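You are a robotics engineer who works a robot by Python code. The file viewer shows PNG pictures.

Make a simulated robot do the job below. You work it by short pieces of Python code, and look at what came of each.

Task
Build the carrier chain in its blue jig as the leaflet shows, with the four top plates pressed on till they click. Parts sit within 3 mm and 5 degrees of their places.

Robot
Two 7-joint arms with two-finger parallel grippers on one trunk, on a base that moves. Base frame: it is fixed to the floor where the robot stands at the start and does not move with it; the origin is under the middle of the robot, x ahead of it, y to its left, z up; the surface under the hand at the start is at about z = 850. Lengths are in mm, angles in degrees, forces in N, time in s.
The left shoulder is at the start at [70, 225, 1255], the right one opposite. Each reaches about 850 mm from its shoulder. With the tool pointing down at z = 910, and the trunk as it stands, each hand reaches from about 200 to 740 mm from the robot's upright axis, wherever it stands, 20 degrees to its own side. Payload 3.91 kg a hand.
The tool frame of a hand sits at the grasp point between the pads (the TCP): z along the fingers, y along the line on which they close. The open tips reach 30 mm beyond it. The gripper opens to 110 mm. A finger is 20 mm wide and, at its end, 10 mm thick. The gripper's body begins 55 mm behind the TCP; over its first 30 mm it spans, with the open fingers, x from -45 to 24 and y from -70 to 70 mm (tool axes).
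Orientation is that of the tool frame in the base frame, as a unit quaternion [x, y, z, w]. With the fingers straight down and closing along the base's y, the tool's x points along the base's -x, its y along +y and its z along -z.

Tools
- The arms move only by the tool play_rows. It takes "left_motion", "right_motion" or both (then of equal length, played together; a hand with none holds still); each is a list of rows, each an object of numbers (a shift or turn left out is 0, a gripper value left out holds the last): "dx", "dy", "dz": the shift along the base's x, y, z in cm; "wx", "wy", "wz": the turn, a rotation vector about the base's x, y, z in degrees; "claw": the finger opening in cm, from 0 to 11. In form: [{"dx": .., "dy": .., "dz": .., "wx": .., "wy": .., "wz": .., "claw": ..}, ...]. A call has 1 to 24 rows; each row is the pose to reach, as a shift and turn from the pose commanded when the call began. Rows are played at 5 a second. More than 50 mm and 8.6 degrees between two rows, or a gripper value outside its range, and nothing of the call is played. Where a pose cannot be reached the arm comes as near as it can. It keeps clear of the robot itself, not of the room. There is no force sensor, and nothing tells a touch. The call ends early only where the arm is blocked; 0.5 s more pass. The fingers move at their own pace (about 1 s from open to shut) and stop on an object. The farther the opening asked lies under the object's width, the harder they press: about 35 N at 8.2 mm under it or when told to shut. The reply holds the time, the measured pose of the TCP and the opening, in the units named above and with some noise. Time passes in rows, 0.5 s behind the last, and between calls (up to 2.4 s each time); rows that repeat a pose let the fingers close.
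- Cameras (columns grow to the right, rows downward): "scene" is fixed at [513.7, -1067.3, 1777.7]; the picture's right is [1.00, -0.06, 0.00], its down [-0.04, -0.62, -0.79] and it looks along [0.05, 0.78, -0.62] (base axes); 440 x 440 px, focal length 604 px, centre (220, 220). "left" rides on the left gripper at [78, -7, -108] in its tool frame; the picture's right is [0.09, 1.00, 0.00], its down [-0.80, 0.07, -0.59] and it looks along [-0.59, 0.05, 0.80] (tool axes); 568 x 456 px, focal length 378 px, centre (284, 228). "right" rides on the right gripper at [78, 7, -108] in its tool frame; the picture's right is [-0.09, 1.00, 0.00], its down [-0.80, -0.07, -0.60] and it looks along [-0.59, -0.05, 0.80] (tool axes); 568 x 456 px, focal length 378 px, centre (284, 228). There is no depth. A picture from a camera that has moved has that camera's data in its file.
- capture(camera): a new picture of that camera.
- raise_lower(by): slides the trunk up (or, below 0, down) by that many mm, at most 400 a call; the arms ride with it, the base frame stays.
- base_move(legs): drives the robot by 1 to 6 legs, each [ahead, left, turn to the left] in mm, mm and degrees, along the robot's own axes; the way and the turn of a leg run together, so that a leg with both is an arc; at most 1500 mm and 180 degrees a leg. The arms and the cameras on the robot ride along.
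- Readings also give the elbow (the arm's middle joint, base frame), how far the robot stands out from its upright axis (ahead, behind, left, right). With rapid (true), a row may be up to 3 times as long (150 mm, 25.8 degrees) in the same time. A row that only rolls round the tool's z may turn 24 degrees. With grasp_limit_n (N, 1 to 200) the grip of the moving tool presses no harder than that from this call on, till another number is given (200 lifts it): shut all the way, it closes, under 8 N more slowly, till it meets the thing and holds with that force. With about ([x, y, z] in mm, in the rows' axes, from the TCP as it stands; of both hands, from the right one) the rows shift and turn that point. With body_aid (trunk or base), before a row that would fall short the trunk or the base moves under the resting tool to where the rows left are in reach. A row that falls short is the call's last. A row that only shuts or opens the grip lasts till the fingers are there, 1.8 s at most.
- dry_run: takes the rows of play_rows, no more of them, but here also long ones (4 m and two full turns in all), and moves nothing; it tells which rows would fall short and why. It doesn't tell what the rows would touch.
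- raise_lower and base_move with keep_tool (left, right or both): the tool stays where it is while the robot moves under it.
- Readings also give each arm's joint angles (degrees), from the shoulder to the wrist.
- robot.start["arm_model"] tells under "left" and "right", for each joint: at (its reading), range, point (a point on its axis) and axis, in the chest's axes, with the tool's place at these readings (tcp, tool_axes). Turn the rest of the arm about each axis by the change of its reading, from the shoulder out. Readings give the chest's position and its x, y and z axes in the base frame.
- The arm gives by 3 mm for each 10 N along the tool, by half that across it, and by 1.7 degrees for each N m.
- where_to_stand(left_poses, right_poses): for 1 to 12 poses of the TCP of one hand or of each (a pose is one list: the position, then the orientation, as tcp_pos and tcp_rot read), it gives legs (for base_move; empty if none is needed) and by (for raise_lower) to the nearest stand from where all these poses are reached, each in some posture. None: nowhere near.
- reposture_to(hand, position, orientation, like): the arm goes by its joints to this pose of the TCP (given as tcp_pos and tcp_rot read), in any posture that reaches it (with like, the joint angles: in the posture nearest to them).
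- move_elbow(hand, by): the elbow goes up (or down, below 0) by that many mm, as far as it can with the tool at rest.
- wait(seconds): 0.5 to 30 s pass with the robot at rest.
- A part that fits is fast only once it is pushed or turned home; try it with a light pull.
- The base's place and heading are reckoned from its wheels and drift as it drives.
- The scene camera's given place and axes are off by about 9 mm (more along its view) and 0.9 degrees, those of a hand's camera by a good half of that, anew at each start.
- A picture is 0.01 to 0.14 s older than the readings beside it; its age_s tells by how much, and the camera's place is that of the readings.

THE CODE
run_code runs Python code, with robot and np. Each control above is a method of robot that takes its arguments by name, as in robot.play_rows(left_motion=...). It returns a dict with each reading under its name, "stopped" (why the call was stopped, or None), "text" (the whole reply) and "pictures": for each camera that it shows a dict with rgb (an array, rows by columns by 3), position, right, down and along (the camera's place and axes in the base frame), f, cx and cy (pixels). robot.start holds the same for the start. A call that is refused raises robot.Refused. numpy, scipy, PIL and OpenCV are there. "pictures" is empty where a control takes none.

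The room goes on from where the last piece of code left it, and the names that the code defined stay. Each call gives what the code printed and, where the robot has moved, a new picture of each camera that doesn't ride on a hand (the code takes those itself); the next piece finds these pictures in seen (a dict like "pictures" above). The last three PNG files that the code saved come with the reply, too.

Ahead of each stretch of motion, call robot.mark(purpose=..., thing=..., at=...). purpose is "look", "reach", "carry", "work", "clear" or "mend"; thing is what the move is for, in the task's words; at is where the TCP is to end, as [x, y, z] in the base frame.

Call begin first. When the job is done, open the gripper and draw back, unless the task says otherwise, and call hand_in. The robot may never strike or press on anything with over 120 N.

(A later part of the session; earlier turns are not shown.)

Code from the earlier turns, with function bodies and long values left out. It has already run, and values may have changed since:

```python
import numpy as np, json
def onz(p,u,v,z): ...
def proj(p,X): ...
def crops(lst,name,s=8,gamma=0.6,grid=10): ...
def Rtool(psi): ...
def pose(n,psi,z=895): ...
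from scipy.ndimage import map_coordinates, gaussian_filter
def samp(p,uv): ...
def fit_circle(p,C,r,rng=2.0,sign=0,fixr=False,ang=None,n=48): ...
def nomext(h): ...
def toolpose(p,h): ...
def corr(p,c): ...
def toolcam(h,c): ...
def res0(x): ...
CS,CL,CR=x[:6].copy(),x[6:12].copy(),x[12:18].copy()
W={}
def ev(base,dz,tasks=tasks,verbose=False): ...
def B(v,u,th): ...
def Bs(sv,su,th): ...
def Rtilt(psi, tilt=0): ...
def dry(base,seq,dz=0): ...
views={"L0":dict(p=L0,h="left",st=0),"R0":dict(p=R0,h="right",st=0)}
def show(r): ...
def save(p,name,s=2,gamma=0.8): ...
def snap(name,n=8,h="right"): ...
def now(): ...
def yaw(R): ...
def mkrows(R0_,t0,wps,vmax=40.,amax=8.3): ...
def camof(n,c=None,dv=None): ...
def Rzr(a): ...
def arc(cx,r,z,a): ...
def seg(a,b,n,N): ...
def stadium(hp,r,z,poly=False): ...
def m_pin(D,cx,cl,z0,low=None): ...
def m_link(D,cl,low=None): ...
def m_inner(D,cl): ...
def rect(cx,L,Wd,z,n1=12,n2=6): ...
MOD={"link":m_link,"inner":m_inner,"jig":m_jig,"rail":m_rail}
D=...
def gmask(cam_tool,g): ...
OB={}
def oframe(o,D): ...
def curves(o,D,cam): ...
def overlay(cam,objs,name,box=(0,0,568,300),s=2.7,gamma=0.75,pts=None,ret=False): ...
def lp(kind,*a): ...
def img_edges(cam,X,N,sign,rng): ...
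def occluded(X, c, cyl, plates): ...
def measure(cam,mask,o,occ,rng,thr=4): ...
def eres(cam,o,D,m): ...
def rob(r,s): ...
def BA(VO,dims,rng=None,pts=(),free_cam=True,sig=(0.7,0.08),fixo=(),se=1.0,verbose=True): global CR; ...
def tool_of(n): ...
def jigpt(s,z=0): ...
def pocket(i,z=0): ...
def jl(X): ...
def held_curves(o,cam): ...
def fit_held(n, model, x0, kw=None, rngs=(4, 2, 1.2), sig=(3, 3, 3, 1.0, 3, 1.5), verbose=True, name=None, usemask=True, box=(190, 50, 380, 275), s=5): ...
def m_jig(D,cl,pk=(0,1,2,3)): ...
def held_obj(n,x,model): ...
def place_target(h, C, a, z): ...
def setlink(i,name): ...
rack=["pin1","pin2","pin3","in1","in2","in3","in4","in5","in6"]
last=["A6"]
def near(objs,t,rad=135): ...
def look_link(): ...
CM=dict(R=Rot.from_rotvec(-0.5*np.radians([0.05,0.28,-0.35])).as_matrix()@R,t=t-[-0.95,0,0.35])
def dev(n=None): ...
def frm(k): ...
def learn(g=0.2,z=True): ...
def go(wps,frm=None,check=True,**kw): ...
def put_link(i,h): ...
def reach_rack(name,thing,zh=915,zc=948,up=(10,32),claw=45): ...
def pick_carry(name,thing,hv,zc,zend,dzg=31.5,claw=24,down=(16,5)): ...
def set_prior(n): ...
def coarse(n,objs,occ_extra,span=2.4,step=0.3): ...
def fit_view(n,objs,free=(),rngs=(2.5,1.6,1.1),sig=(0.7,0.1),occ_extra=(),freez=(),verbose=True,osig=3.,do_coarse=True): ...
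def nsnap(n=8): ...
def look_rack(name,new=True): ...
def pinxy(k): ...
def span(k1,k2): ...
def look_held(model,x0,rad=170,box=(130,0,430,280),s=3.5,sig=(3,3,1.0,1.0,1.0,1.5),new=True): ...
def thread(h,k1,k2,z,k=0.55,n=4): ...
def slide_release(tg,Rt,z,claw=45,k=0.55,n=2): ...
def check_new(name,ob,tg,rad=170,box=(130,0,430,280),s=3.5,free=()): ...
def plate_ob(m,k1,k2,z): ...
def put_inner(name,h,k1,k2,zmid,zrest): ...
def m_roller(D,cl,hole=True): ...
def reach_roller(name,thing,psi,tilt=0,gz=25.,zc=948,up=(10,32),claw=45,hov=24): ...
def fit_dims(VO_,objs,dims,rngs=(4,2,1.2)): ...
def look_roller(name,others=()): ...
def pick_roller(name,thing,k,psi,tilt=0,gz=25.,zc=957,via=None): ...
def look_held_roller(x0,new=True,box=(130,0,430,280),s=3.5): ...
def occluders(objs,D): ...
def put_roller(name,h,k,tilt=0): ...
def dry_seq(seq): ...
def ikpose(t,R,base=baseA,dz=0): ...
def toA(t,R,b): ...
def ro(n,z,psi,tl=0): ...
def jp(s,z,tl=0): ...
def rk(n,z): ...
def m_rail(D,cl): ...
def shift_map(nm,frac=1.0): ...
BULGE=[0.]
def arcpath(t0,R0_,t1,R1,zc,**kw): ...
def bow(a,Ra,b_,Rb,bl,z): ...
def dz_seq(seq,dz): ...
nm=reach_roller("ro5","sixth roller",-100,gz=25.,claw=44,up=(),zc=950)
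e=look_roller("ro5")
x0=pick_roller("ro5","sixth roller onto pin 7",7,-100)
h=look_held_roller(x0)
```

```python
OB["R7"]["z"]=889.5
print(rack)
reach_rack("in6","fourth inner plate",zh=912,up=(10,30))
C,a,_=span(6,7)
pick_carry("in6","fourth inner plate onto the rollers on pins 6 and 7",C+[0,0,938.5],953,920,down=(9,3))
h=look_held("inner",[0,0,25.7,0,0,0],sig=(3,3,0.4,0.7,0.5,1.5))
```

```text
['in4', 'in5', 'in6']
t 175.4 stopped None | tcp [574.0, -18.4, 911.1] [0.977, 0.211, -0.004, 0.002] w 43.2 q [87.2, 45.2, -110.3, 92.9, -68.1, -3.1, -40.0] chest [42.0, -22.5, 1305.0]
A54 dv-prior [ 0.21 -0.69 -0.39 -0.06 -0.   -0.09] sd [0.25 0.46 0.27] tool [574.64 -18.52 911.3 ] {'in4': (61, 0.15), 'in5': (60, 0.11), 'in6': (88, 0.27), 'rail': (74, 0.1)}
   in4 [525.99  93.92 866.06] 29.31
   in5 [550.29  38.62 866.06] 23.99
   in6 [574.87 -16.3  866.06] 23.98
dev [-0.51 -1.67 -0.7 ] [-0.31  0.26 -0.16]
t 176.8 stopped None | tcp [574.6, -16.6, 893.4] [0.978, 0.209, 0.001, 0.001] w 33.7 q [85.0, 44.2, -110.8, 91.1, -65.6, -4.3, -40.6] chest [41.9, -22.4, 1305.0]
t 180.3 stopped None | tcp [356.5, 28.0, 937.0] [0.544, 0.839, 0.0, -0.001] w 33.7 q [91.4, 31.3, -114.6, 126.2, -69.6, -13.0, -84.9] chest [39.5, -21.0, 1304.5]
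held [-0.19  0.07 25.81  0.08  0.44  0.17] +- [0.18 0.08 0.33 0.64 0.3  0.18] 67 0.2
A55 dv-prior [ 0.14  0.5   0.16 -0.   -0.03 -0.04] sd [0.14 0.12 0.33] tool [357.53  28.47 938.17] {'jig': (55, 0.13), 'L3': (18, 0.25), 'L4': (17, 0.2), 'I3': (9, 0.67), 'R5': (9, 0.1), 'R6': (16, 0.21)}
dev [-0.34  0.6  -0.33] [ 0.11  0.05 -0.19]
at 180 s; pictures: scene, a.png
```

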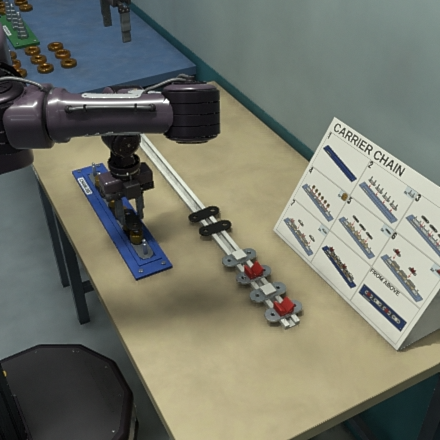

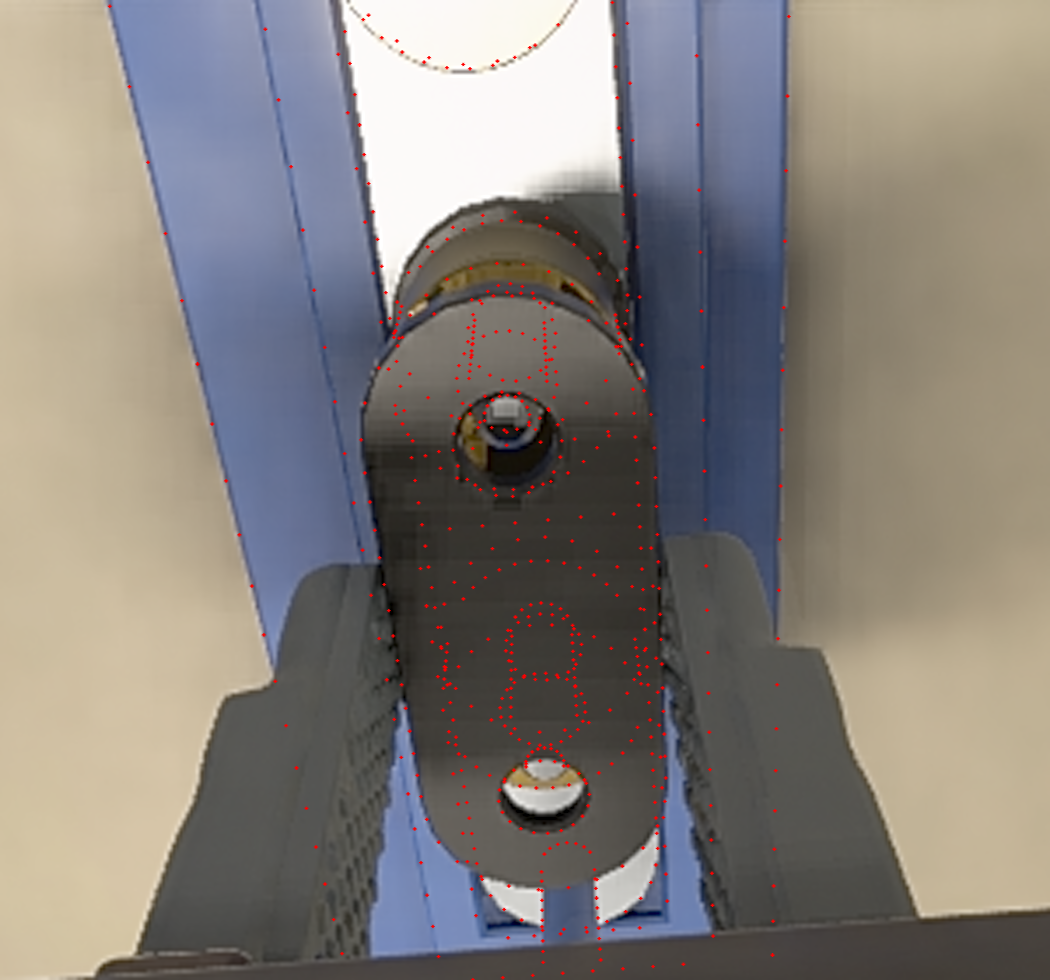

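```python
def put_upper(name,h,k1,k2):
    Rt,tg=thread(h,k1,k2,894.4+h[2]+0.4)
    h2=look_held("inner",h,box=(190,50,380,275),s=4,sig=(3,3,1.0,0.7,1.0,1.5));off=tool_of(last[0])[1]-tg;print("off",off)
    assert off[2]<1.6 and h2[2]>h[2]-1.3 and abs(h2[4]-h[4])<2,"not down"
    go([dict(t=CM["t"],R=CM["R"],claw=45)])
    check_new(name,plate_ob("inner",k1,k2,894.4),tg)
put_upper("U3",h,6,7)
```

```text
correction [  0.2   -0.45 -17.56] 0.4013392714863073
t 181.5 stopped None | tcp [357.8, 27.0, 920.9] [0.541, 0.841, 0.001, -0.002] w 33.7 q [89.3, 31.2, -116.1, 124.4, -67.7, -15.3, -87.2] chest [39.8, -21.5, 1305.4]
held [-0.3   0.08 25.98  0.15  0.67  0.17] +- [0.28 0.08 0.58 0.63 0.46 0.17] 67 0.24
A56 dv-prior [ 0.26  0.56  0.46 -0.01 -0.05 -0.03] sd [0.09 0.1  0.25] tool [357.81  27.99 921.3 ] {'jig': (53, 0.14), 'L3': (31, 0.3), 'L4': (27, 0.12), 'I3': (7, 0.7), 'R5': (9, 0.1), 'R6': (7, 0.19)}
dev [-0.06  0.23  0.55] [ 0.23  0.13 -0.02]
off [ 0.08 -0.03  0.7 ]
t 182.3 stopped None | tcp [357.0, 25.6, 921.0] [0.542, 0.841, 0.001, -0.002] w 45.8 q [89.3, 31.3, -116.2, 124.4, -67.7, -15.3, -87.3] chest [40.0, -23.1, 1306.3]
A57 dv-prior [ 0.32 -0.1   0.22 -0.03 -0.04 -0.05] sd [0.09 0.1  0.24] tool [357.84  26.38 920.99] {'jig': (55, 0.12), 'L3': (30, 0.29), 'L4': (31, 0.12), 'I3': (6, 0.61), 'R5': (8, 0.11), 'R6': (7, 0.18), 'U3': (74, 0.34)}
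   U3 [357.94  28.11 896.46] 114.28
in jig [-99.82  -0.02  33.14] tool off [ 0.11 -1.64  0.38]
dev [-0.03 -1.42  0.13] [ 0.11  0.15 -0.01]
at 182 s; pictures: scene, a.png, b.png
```

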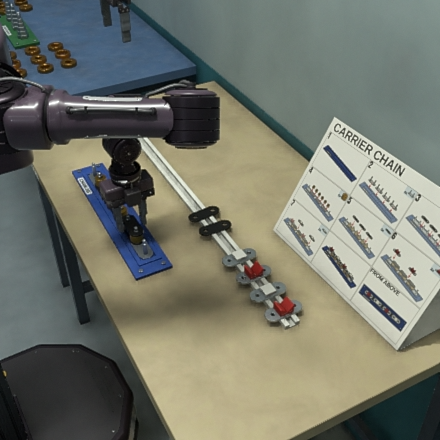

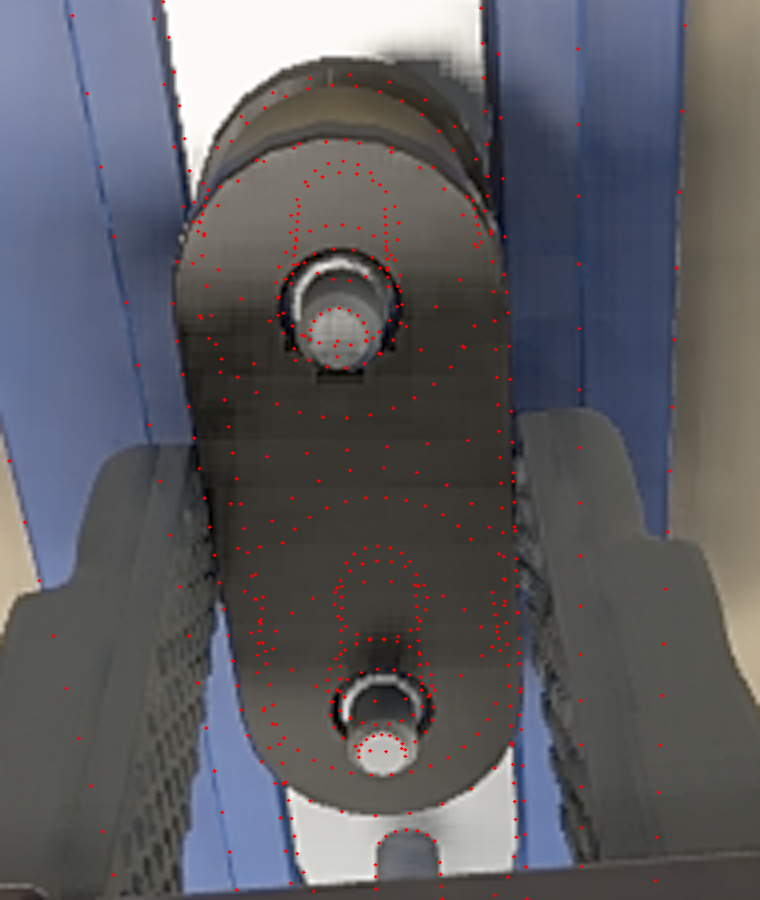

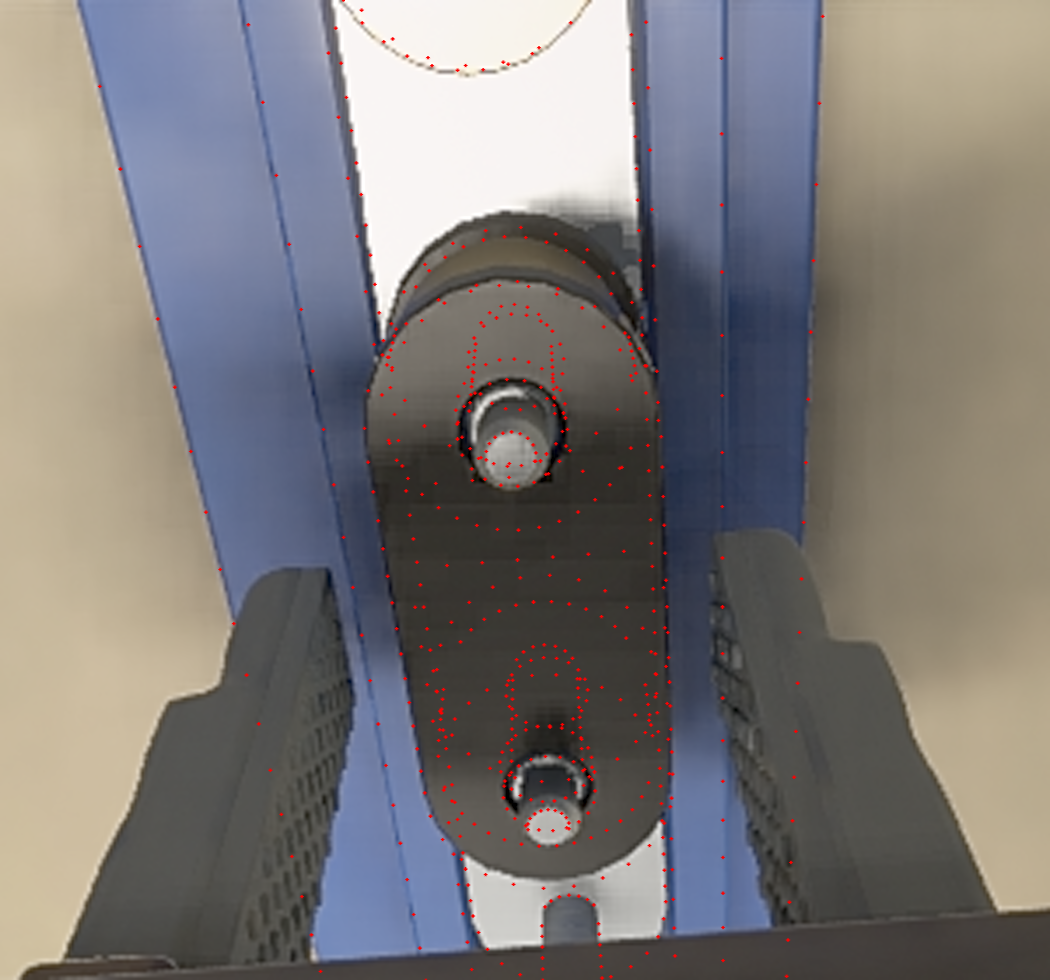

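```python
for n in("A56","A57"):
    for z0 in(25,26.5):
        x=fit_held(n,"inner",[0,0,z0,0,0,0],sig=(3,3,3,1,2,1.5),name="a.png" if n=="A57" else None);print(n,"top z",oframe(held_obj(n,x,"inner"),D)[1])
x=fit_held("A19","inner",[0,0,26,0,0,0],sig=(3,3,3,1,2,1.5));print("lower plate for comparison",oframe(held_obj("A19",x,"inner"),D)[1])
crops([(views["A56"]["p"],250,95,305,150),(views["A57"]["p"],250,95,305,150)],"b.png",s=12,gamma=0.7)
crops([(views["A56"]["p"],260,200,315,255),(views["A57"]["p"],260,200,315,255)],"c.png",s=12,gamma=0.7)
```

```text
held [-0.33  0.08 26.03  0.12  0.66  0.15] +- [0.35 0.09 0.76 0.82 0.6  0.18] 66 0.23
A56 top z [357.97  27.8  895.28]
held [-0.47  0.06 26.34  0.14  0.43  0.13] +- [0.36 0.08 0.76 0.82 0.6  0.18] 67 0.22
A56 top z [358.01  27.67 894.96]
held [ 1.63  0.9  24.05  0.    0.32  0.07] +- [0.25 0.07 0.52 0.86 0.53 0.18] 83 0.25
A57 top z [357.92  28.28 896.94]
held [ 1.89  0.88 24.26  0.21  1.81  0.21] +- [0.24 0.06 0.51 0.81 0.44 0.16] 87 0.24
A57 top z [357.79  28.51 896.73]
held [ 0.01 -0.1  25.78 -0.06  0.68 -0.1 ] +- [0.29 0.07 0.6  0.81 0.54 0.17] 79 0.25
lower plate for comparison [356.92  27.9  869.81]
at 182 s; pictures: a.png, b.png, c.png
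```

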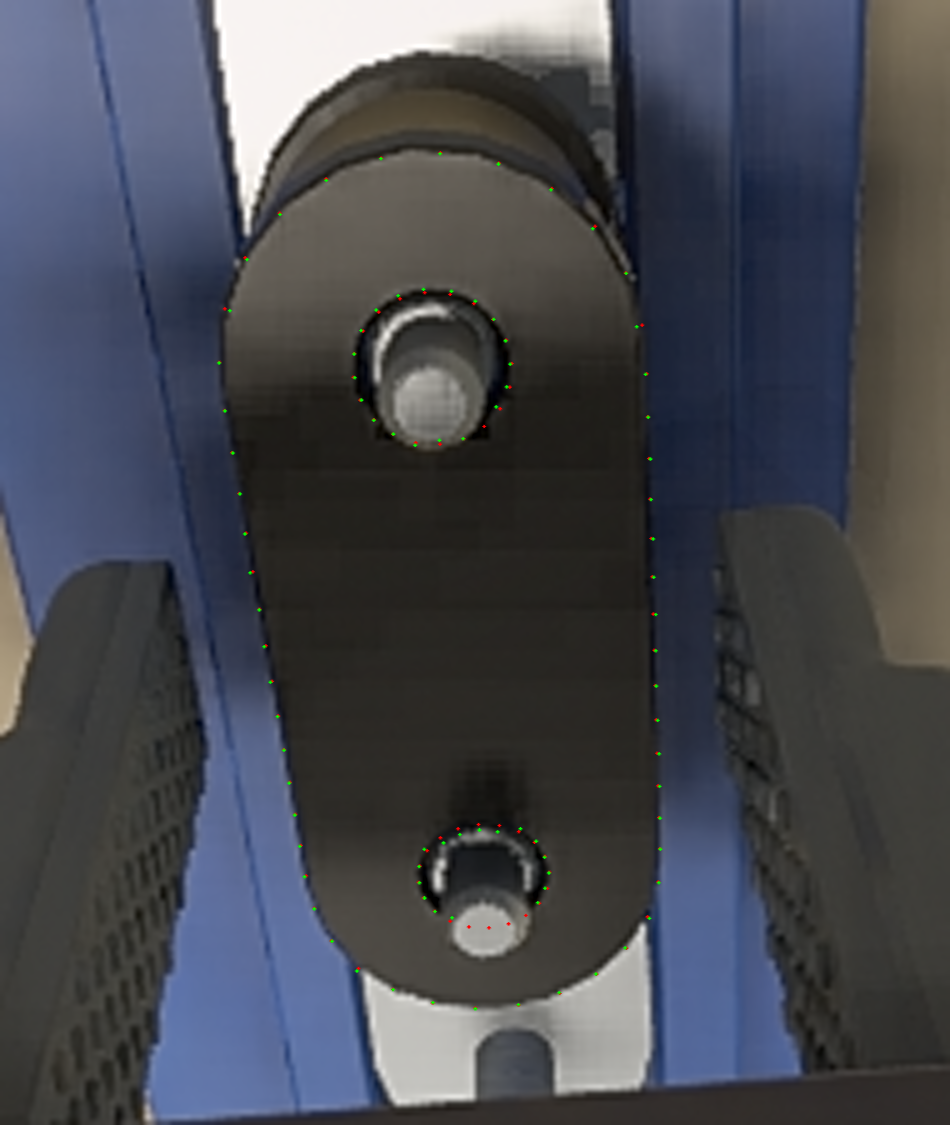

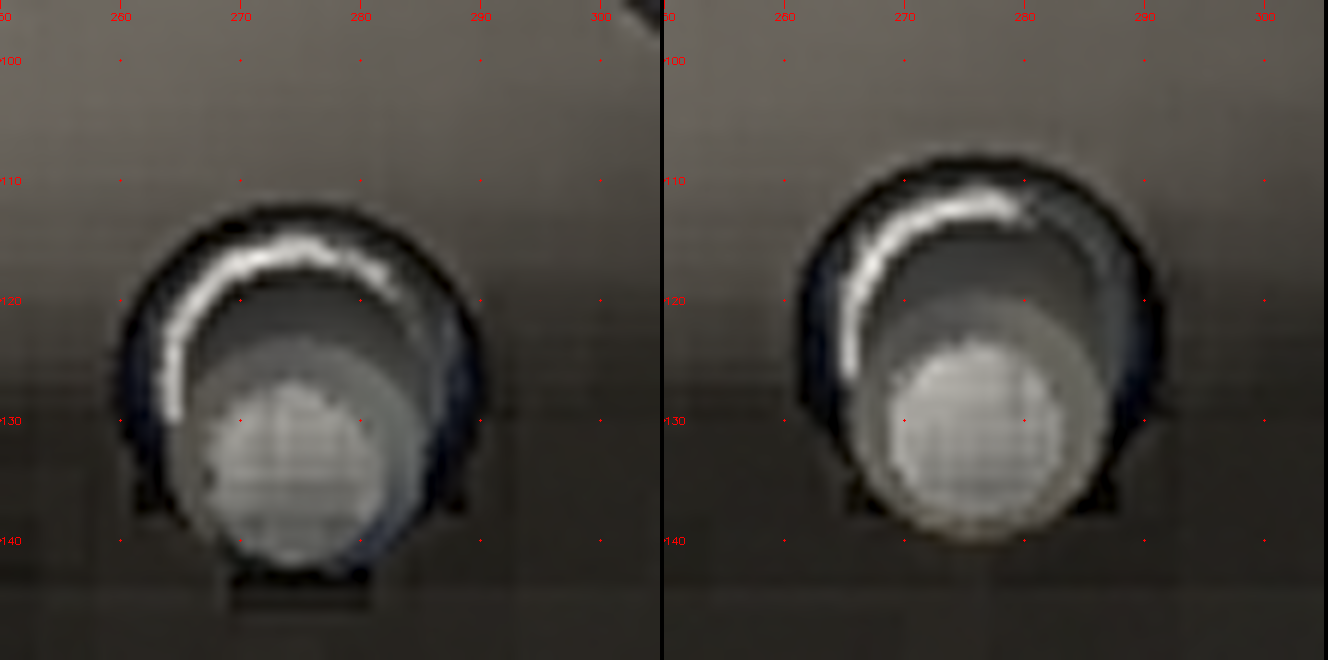

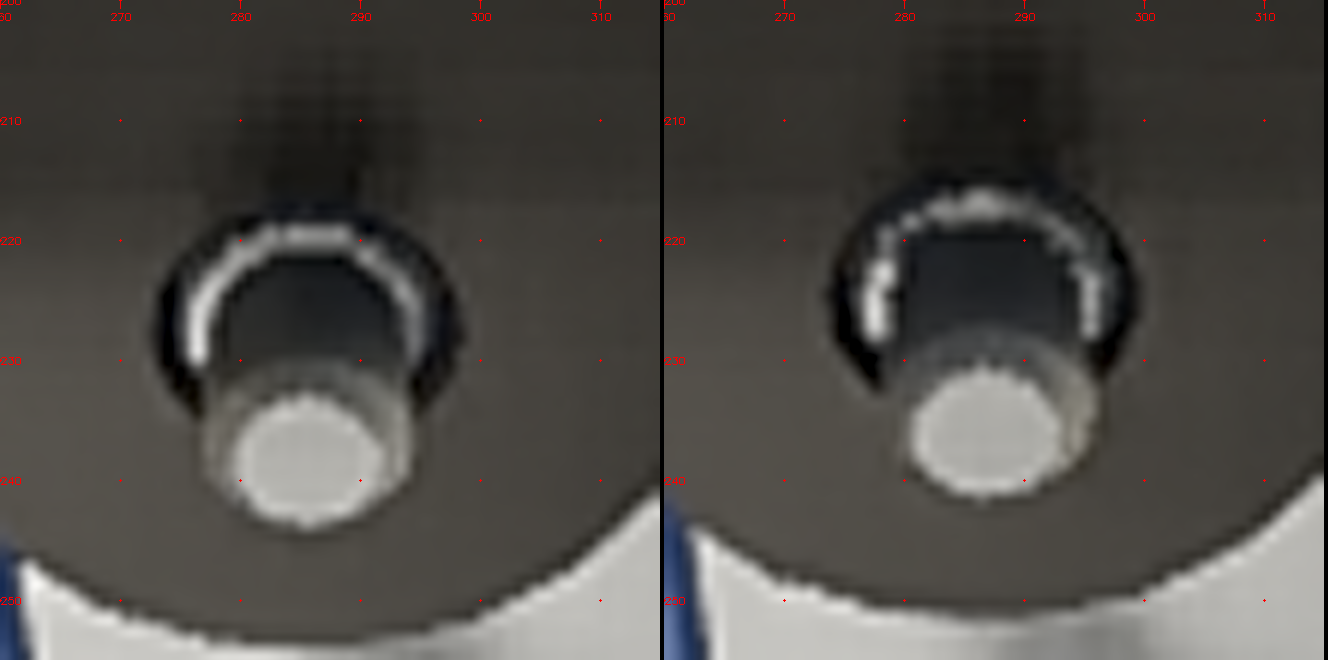

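```python
OB["U3"]["z"]=895.0
reach_rack("in5","fifth inner plate",zh=912,up=(8,22))
C,a,_=span(4,5)
pick_carry("in5","fifth inner plate onto the rollers on pins 4 and 5",C+[0,0,938.5],953,920,down=(9,3))
h=look_held("inner",[0,0,25.7,0,0,0],sig=(3,3,0.4,0.7,0.5,1.5))
```

```text
t 185.6 stopped None | tcp [549.9, 38.7, 912.8] [0.978, 0.208, -0.001, 0.0] w 45.8 q [85.1, 36.3, -108.0, 90.5, -69.1, -4.1, -33.2] chest [39.8, -22.3, 1309.3]
A58 dv-prior [ 0.9   0.48 -0.34 -0.03 -0.01 -0.09] sd [0.26 0.5  0.29] tool [550.59  39.12 911.85] {'in4': (53, 0.13), 'in5': (83, 0.21), 'rail': (116, 0.07)}
   in4 [526.1   93.73 866.06] 29.32
   in5 [550.35  38.66 866.06] 24.48
dev [ 0.3   0.49 -0.15] [-0.1   0.15  0.02]
t 187.1 stopped None | tcp [550.1, 38.2, 893.7] [0.977, 0.214, 0.001, 0.003] w 33.5 q [83.1, 35.5, -108.9, 88.9, -66.9, -5.7, -34.5] chest [39.7, -22.3, 1309.3]
t 190.4 stopped None | tcp [316.4, 119.4, 939.0] [0.545, 0.838, -0.002, -0.001] w 33.5 q [91.7, 9.5, -113.5, 113.0, -67.9, -7.4, -75.3] chest [39.4, -21.1, 1313.6]
held [ 0.52  0.07 25.72  0.09  0.28  0.52] +- [0.17 0.09 0.33 0.65 0.31 0.19] 67 0.27
A59 dv-prior [ 0.97  1.25  0.1   0.   -0.04 -0.08] sd [0.14 0.14 0.32] tool [317.79 121.12 939.12] {'jig': (50, 0.11), 'L2': (20, 0.25), 'I3': (5, 0.33), 'I2': (6, 0.56), 'R3': (8, 0.22), 'R4': (16, 0.25), 'U3': (6, 0.26)}
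dev [0.75 1.42 0.62] [-0.19  0.13 -0.26]
at 190 s; pictures: scene, a.png
```

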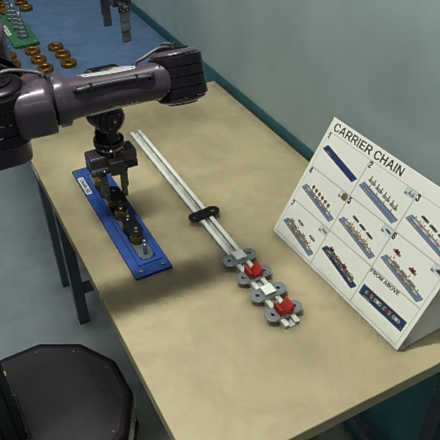

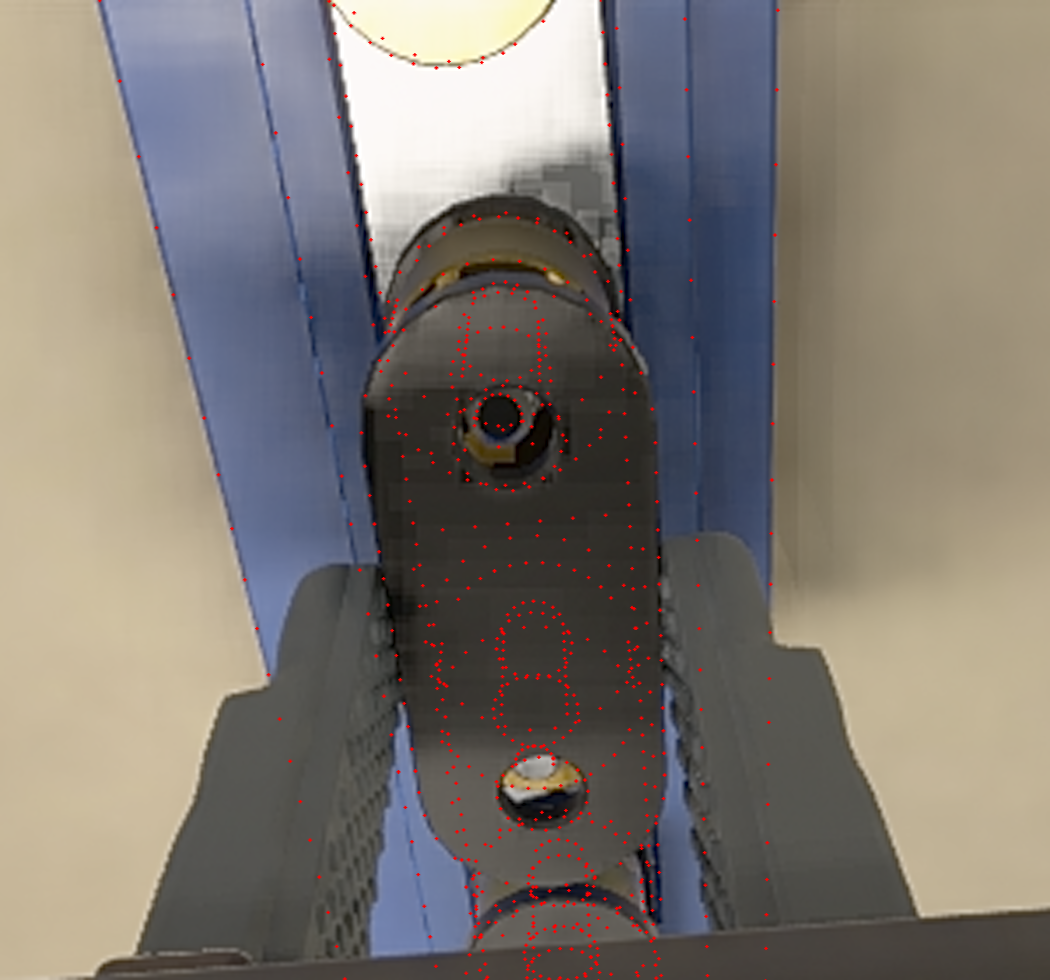

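```python
learn(0.4)
put_upper("U2",h,4,5)
```

```text
dev [0.6  1.13 0.5 ] [-0.15  0.11 -0.21]
correction [ -0.6   -1.92 -18.6 ] 0.1686266269840928
t 191.7 stopped None | tcp [315.3, 118.2, 920.5] [0.543, 0.84, 0.002, -0.002] w 33.5 q [89.6, 9.3, -115.5, 111.5, -65.9, -9.7, -77.2] chest [39.0, -21.5, 1313.7]
held [ 0.74  0.12 25.31  0.09  0.51  0.58] +- [0.27 0.08 0.56 0.63 0.47 0.18] 66 0.26
A60 dv-prior [ 0.82  0.3  -0.02 -0.   -0.04 -0.02] sd [0.1  0.11 0.25] tool [317.46 118.88 920.14] {'jig': (50, 0.11), 'L2': (31, 0.32), 'L3': (20, 0.14), 'I3': (6, 0.42), 'I2': (5, 0.4), 'R3': (8, 0.03), 'R6': (6, 0.07)}
dev [ 0.48  0.05 -0.21] [0.26 0.09 0.15]
off [ 0.28 -0.32 -0.38]
t 192.7 stopped None | tcp [315.5, 118.5, 920.0] [0.542, 0.84, 0.002, 0.001] w 44.4 q [89.6, 9.1, -115.6, 111.4, -66.0, -9.9, -77.0] chest [39.0, -21.1, 1313.6]
A61 dv-prior [ 0.87  1.45  0.12 -0.02 -0.04 -0.07] sd [0.09 0.11 0.25] tool [317.4  119.84 920.11] {'jig': (56, 0.09), 'L2': (31, 0.3), 'L3': (19, 0.18), 'I3': (5, 0.55), 'R3': (9, 0.3), 'R4': (8, 0.18), 'R6': (7, 0.18), 'U2': (67, 0.26)}
   U2 [316.89 119.96 894.56] 113.94
in jig [ 0.79 -0.03 31.24] tool off [ 0.21  0.64 -0.41]
dev [ 0.32  1.   -0.2 ] [ 0.05 -0.16  0.09]
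at 193 s; pictures: scene, a.png, b.png
```

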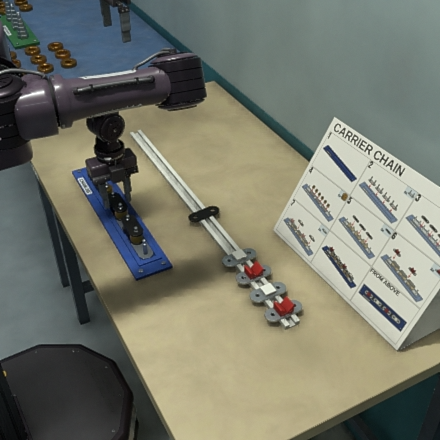

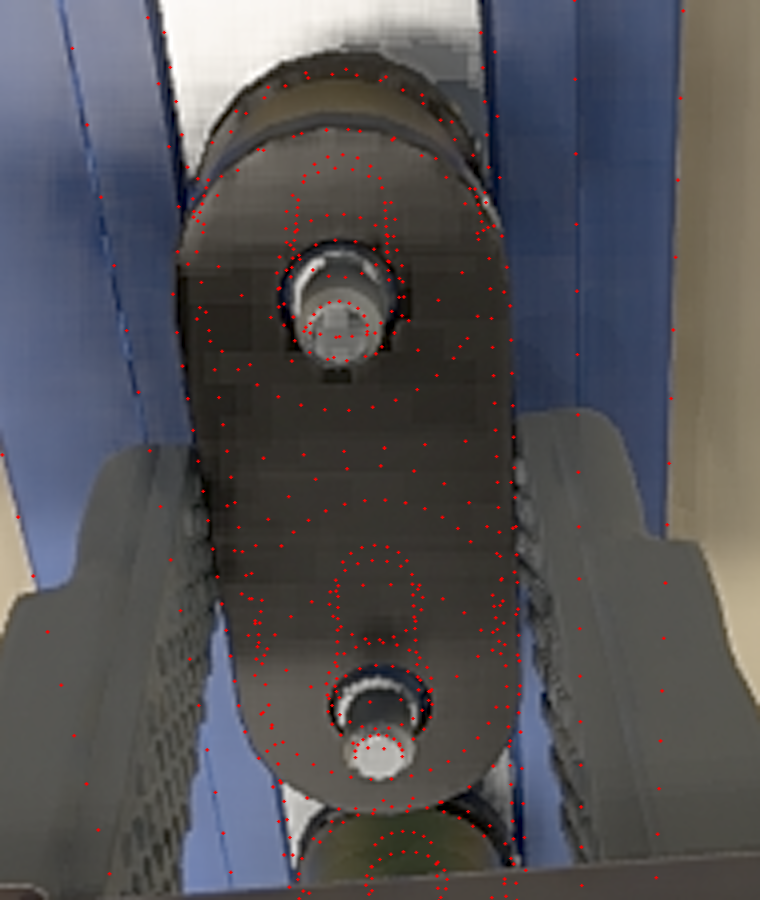

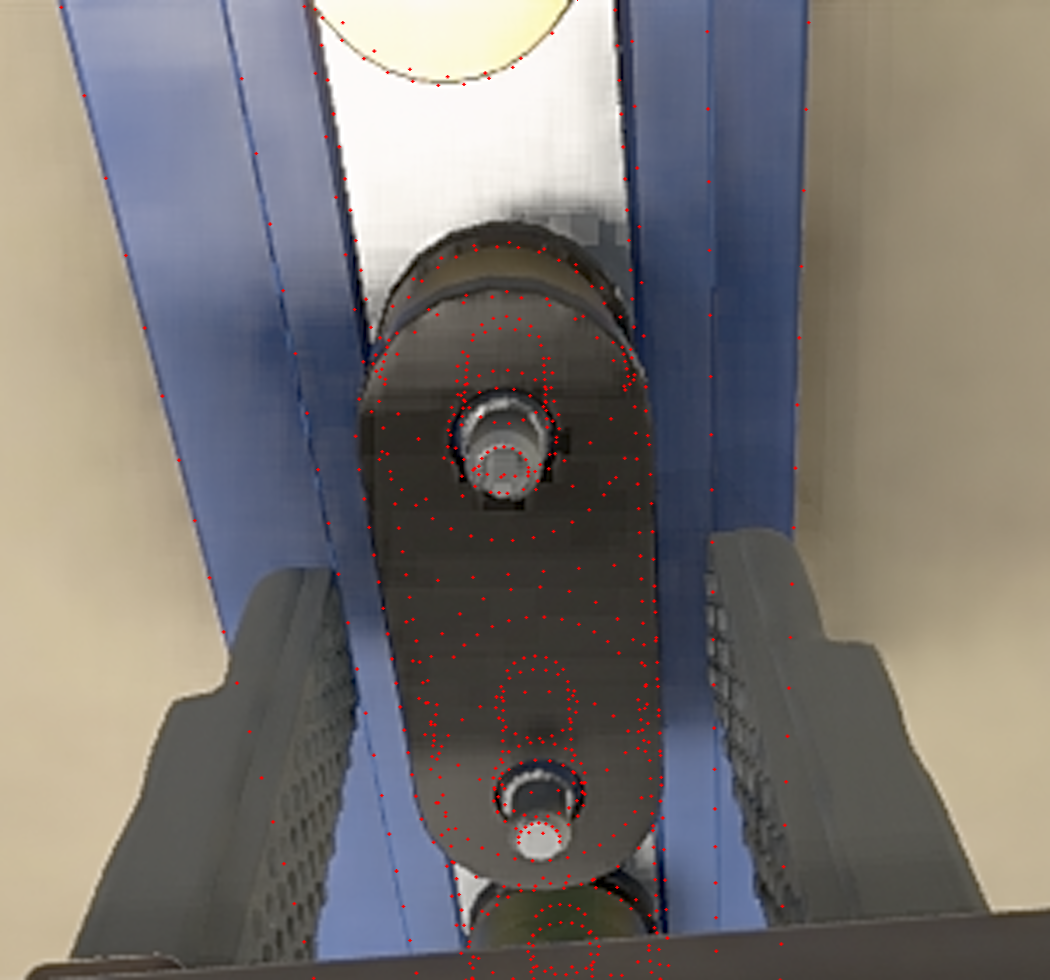

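```python
reach_rack("in4","sixth inner plate",zh=912,up=(8,22))
C,a,_=span(2,3)
pick_carry("in4","sixth inner plate onto the rollers on pins 2 and 3",C+[0,0,938.5],953,920,down=(9,3))
h=look_held("inner",[0,0,25.7,0,0,0],sig=(3,3,0.4,0.7,0.5,1.5))
```

```text
t 196.1 stopped None | tcp [526.9, 92.6, 911.1] [0.967, 0.254, -0.003, 0.001] w 44.4 q [85.6, 26.2, -109.6, 86.4, -68.3, -2.6, -32.3] chest [41.0, -22.3, 1313.5]
A62 dv-prior [ 0.63  0.35 -0.91 -0.03 -0.02 -0.08] sd [0.28 0.56 0.3 ] tool [527.02  93.23 910.7 ] {'in4': (85, 0.27), 'rail': (159, 0.08)}
   in4 [526.23  93.59 866.06] 29.41
dev [ 0.92 -0.5  -1.3 ] [-0.31  0.18  0.05]
t 197.4 stopped None | tcp [525.3, 93.6, 892.1] [0.967, 0.255, 0.002, 0.0] w 33.7 q [83.6, 25.7, -110.4, 85.1, -66.1, -4.2, -33.0] chest [41.0, -22.2, 1313.5]
t 200.7 stopped None | tcp [273.3, 212.0, 938.7] [0.543, 0.84, 0.0, 0.002] w 33.5 q [90.4, -8.8, -111.2, 95.4, -68.9, -1.8, -73.6] chest [39.8, -20.4, 1312.9]
held [ 0.47  0.09 25.7   0.06  0.33  0.23] +- [0.17 0.08 0.32 0.64 0.31 0.19] 66 0.23
A63 dv-prior [ 1.16  0.63 -0.37  0.02 -0.04 -0.07] sd [0.15 0.16 0.32] tool [275.8  211.53 938.09] {'jig': (55, 0.1), 'L1': (19, 0.27), 'I2': (5, 0.44), 'I1': (10, 0.19), 'R2': (16, 0.1), 'U2': (7, 0.22)}
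dev [-0.09  0.71 -0.41] [-0.11 -0.18  0.12]
at 201 s; pictures: scene, a.png
```

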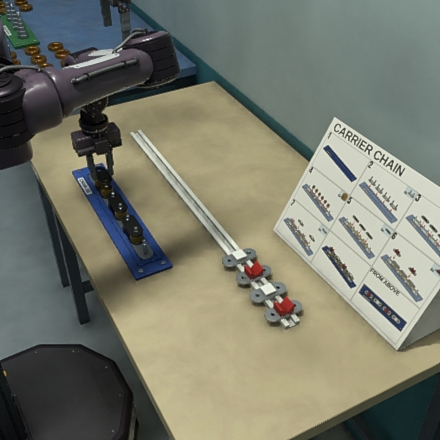

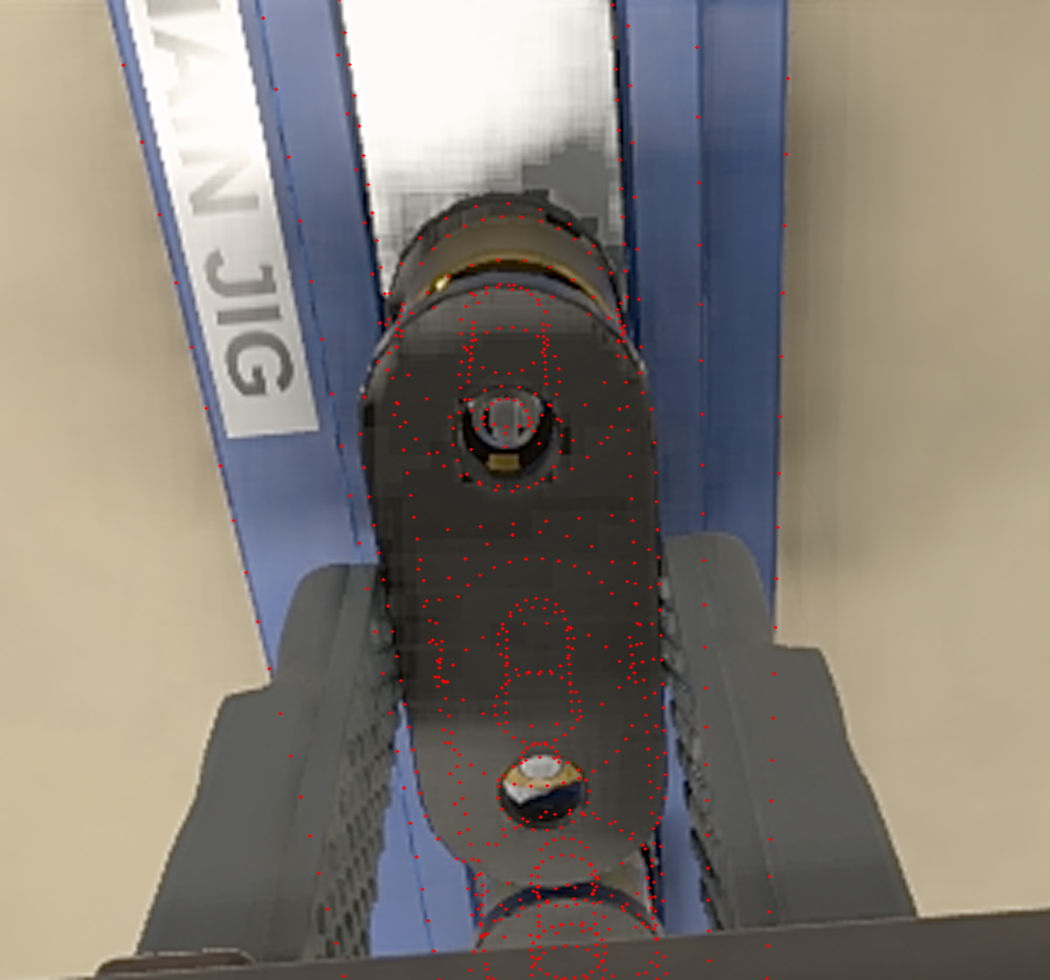

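```python
put_upper("U1",h,2,3)
```

```text
correction [  0.2   -1.18 -17.59] -0.1814076470131738
t 202.0 stopped None | tcp [274.1, 211.1, 922.0] [0.543, 0.84, -0.001, 0.002] w 33.5 q [88.6, -9.3, -113.2, 93.8, -67.2, -3.1, -74.6] chest [39.6, -20.6, 1312.9]
held [ 0.56  0.02 25.46 -0.09  0.58  0.24] +- [0.26 0.08 0.57 0.64 0.49 0.17] 68 0.25
A64 dv-prior [ 1.1   0.38 -0.27  0.03 -0.04 -0.14] sd [0.1  0.14 0.3 ] tool [276.35 210.83 920.59] {'jig': (51, 0.16), 'L1': (30, 0.2), 'L2': (19, 0.39), 'I1': (9, 0.2), 'R2': (8, 0.12), 'R4': (6, 0.24)}
dev [ 0.3   0.79 -0.1 ] [-0.08 -0.09  0.29]
off [0.34 0.48 0.08]
t 202.8 stopped None | tcp [274.1, 210.7, 921.6] [0.543, 0.84, 0.003, -0.002] w 45.6 q [88.6, -9.0, -113.2, 94.2, -66.9, -3.6, -74.6] chest [39.6, -20.5, 1312.9]
A65 dv-prior [ 1.03  0.43 -0.57  0.03 -0.01 -0.07] sd [0.1  0.13 0.29] tool [276.31 210.53 920.19] {'jig': (53, 0.14), 'L1': (31, 0.26), 'L2': (19, 0.27), 'I2': (5, 0.53), 'I1': (10, 0.36), 'R2': (8, 0.07), 'R4': (6, 0.33), 'U1': (68, 0.24)}
   U1 [275.37 211.26 895.09] 114.06
in jig [101.08   0.61  31.77] tool off [ 0.31  0.18 -0.32]
dev [ 0.21  0.33 -0.48] [ 0.26 -0.14  0.14]
at 203 s; pictures: scene, a.png, b.png
```

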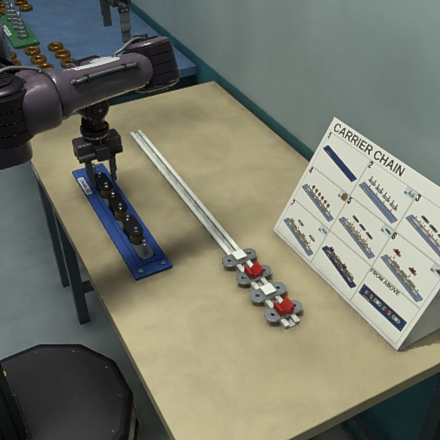

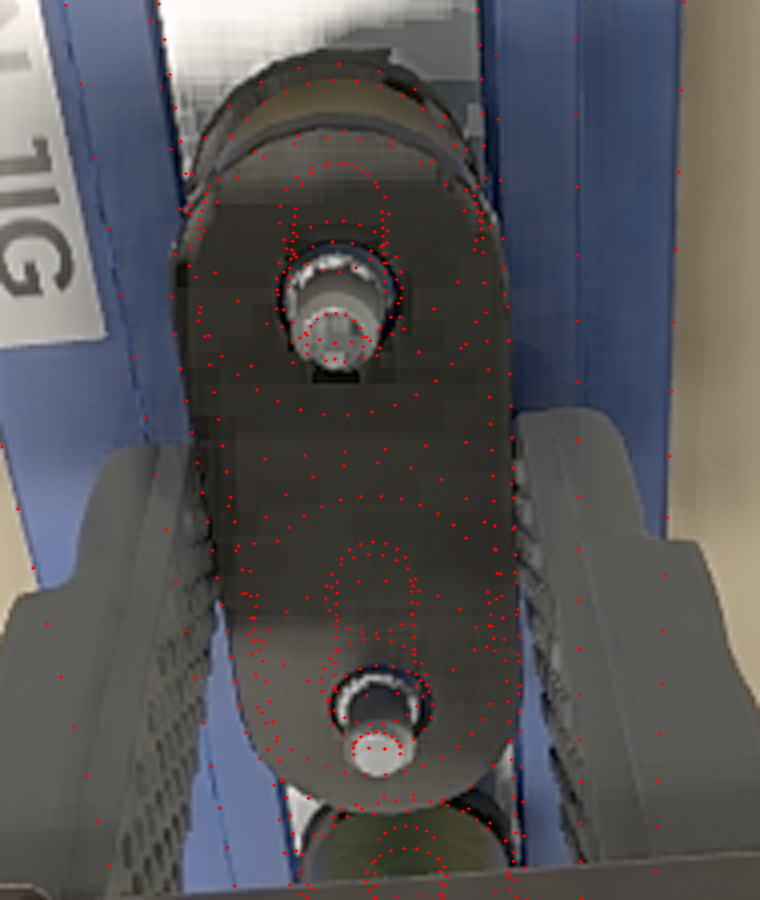

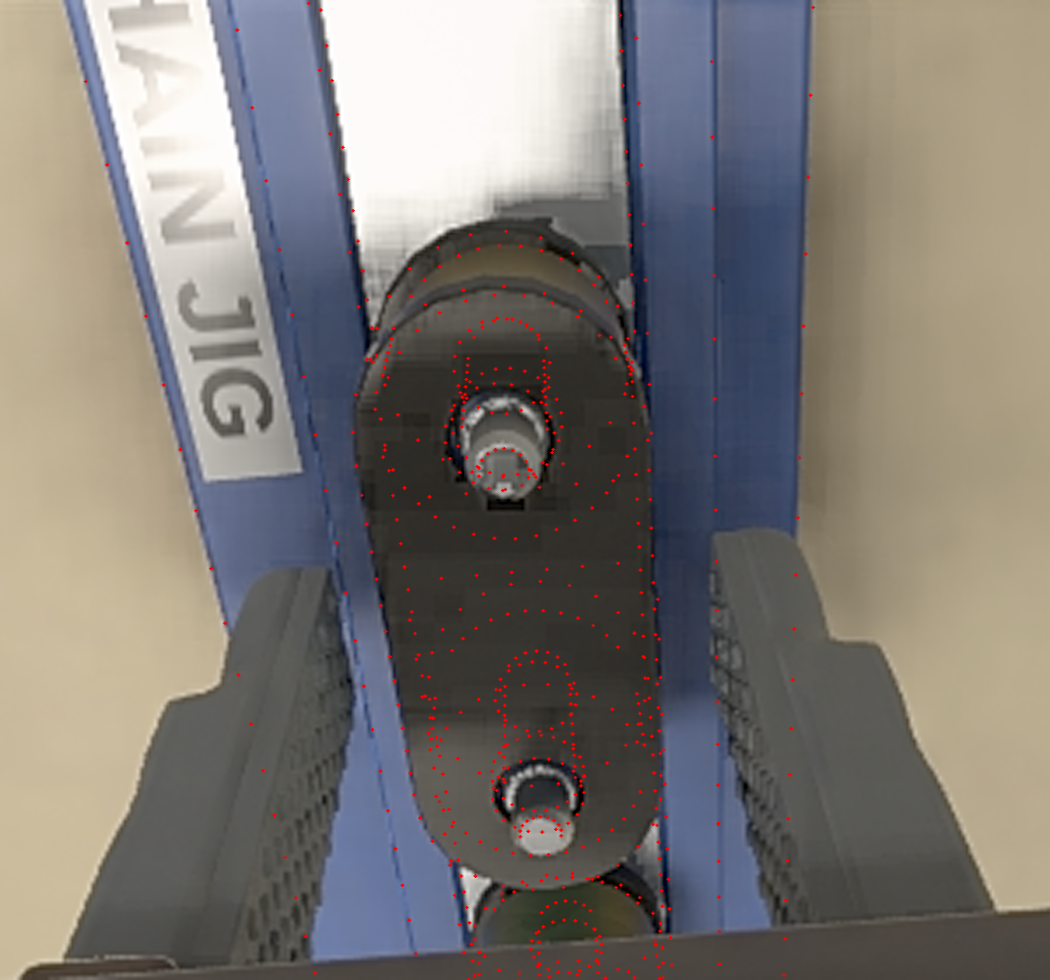

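```python
OB["U1"]["z"]=894.8;OB["U2"]["z"]=894.8;OB["U3"]["z"]=894.8
D.update(tR=16.7,th=4.7)
def m_top(D,cl,hh=6.,hx=13.5,hy=13.5):
    hp=D["p"]/2;out=[];cs=[stadium(hp,D["tR"],0)]+[arc(cx,D["th"],0,np.arange(0,360,18.)) for cx in(-hp,hp)]
    for (X,N),tag in zip(cs,("out","hole","hole")):
        s=np.linspace(0.02,1,25)[None,:,None]*(hh+0.5)/cl[2];Q=X[:,None]+s*(cl-X)[:,None]
        hid=((np.abs(Q[...,0])<hx+1)&(np.abs(Q[...,1])<hy+1)).any(1)
        out.append((X,N,0,np.where(hid,0.,1.),tag))
    return out
MOD["top"]=m_top
for k in("w1","w2"): OB[k].update(m="top",kw=dict(hh=6.5))
for k in("r1","r2"): OB[k].update(m="top",kw=dict(hh=20.,hx=17.,hy=13.5))
import inspect
def coarse(n,objs,occ_extra,span=2.4,step=0.3):
    v=views[n];cam=camof(n);mask=gmask(toolcam("right",CR),v.get("w") or 110);occ=occluders([OB[o] for o in objs]+list(occ_extra),D)
    g=gaussian_filter(cam["rgb"],(0.8,0.8,0),order=(0,1,0)),gaussian_filter(cam["rgb"],(0.8,0.8,0),order=(1,0,0))
    Xs=[];ns=[];sg=[]
    for o in objs:
        for X,N,sign,w,tag in curves(OB[o],D,cam):
            uv=proj(cam,X);ok=((X-cam["position"])@cam["along"]>30)&(uv[:,0]>8)&(uv[:,0]<560)&(uv[:,1]>8)&(uv[:,1]<300)&~occluded(X,cam["position"],*occ)&(np.asarray(w)>0)
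            ij=np.clip(np.nan_to_num(uv),0,[567,455]).astype(int);ok&=mask[ij[:,1],ij[:,0]]==0
            if not ok.any(): continue
            nn=img_edges(cam,X,N,sign,0.5)[1];Xs.append(X[ok]);ns.append(nn[ok]);sg.append(np.full(ok.sum(),sign))
    X=np.vstack(Xs);nn=np.vstack(ns);sg=np.concatenate(sg)
    s=np.arange(-span,span+.01,step);sh=np.array([(a,b,0) for a in s for b in s])
    uv=proj(cam,X[None]-sh[:,None]);G=samp(dict(rgb=g[0]),uv)*nn[:,0,None]+samp(dict(rgb=g[1]),uv)*nn[:,1,None]
    e=np.where(sg==0,np.linalg.norm(G,axis=2),np.maximum(0,sg*G.mean(2)*1.73))
    sc=np.tanh(e/14).sum(1)-0.5*(sh**2).sum(1)/0.9**2*0.5
    v["dv"]=v.get("dv",np.zeros(6))+np.r_[sh[sc.argmax()],0,0,0]
# first estimates from earlier pictures
c40=camof("A40");a_,b_=onz(c40,444.6,216,866),onz(c40,516.6,212.8,866);print("w1",(a_+b_)/2,np.linalg.norm(b_-a_),np.degrees(np.arctan2(*(b_-a_)[1::-1])))
dW=(a_+b_)/2-W["w1"];print(dW)
OB["w1"].update(x=(a_+b_)[0]/2,y=(a_+b_)[1]/2,a=np.degrees(np.arctan2(*(b_-a_)[1::-1])))
for i,k in enumerate(("r1","w2","r2")):
    p=(a_+b_)/2-60*(i+1)*Rzr(OB["rail"]["a"])[:,0];print(k,p,W[k]+dW);OB[k].update(x=p[0],y=p[1],a=24.2)
rack[:]=["w1","r1","w2","r2"]
o=OB["r1"];robot.mark(purpose="reach",thing="first red top plate",at=[o["x"],o["y"],892.])
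go(arcpath(CM["t"],CM["R"],[o["x"],o["y"],918],Rtool(o["a"]-180),950,up=(8,22),down=(22,6)))
nm=nsnap(12);overlay(camof(nm),rack+["rail"],"a.png")
```

```text
w1 [598.12 -69.45 866.  ] 50.048987678623554 24.939485318374917
[-2.76 -1.75  2.  ]
r1 [ 622.65 -124.21  866.  ] [ 625.09 -126.37  866.  ]
w2 [ 647.18 -178.97  866.  ] [ 649.1  -181.72  866.  ]
r2 [ 671.7  -233.73  866.  ] [ 674.37 -235.99  866.  ]
t 207.4 stopped None | tcp [623.5, -126.3, 918.9] [0.977, 0.212, -0.001, -0.001] w 45.6 q [89.8, 58.2, -115.5, 89.3, -64.2, 0.1, -56.4] chest [40.9, -23.0, 1318.9]
at 207 s; pictures: scene, a.png
```

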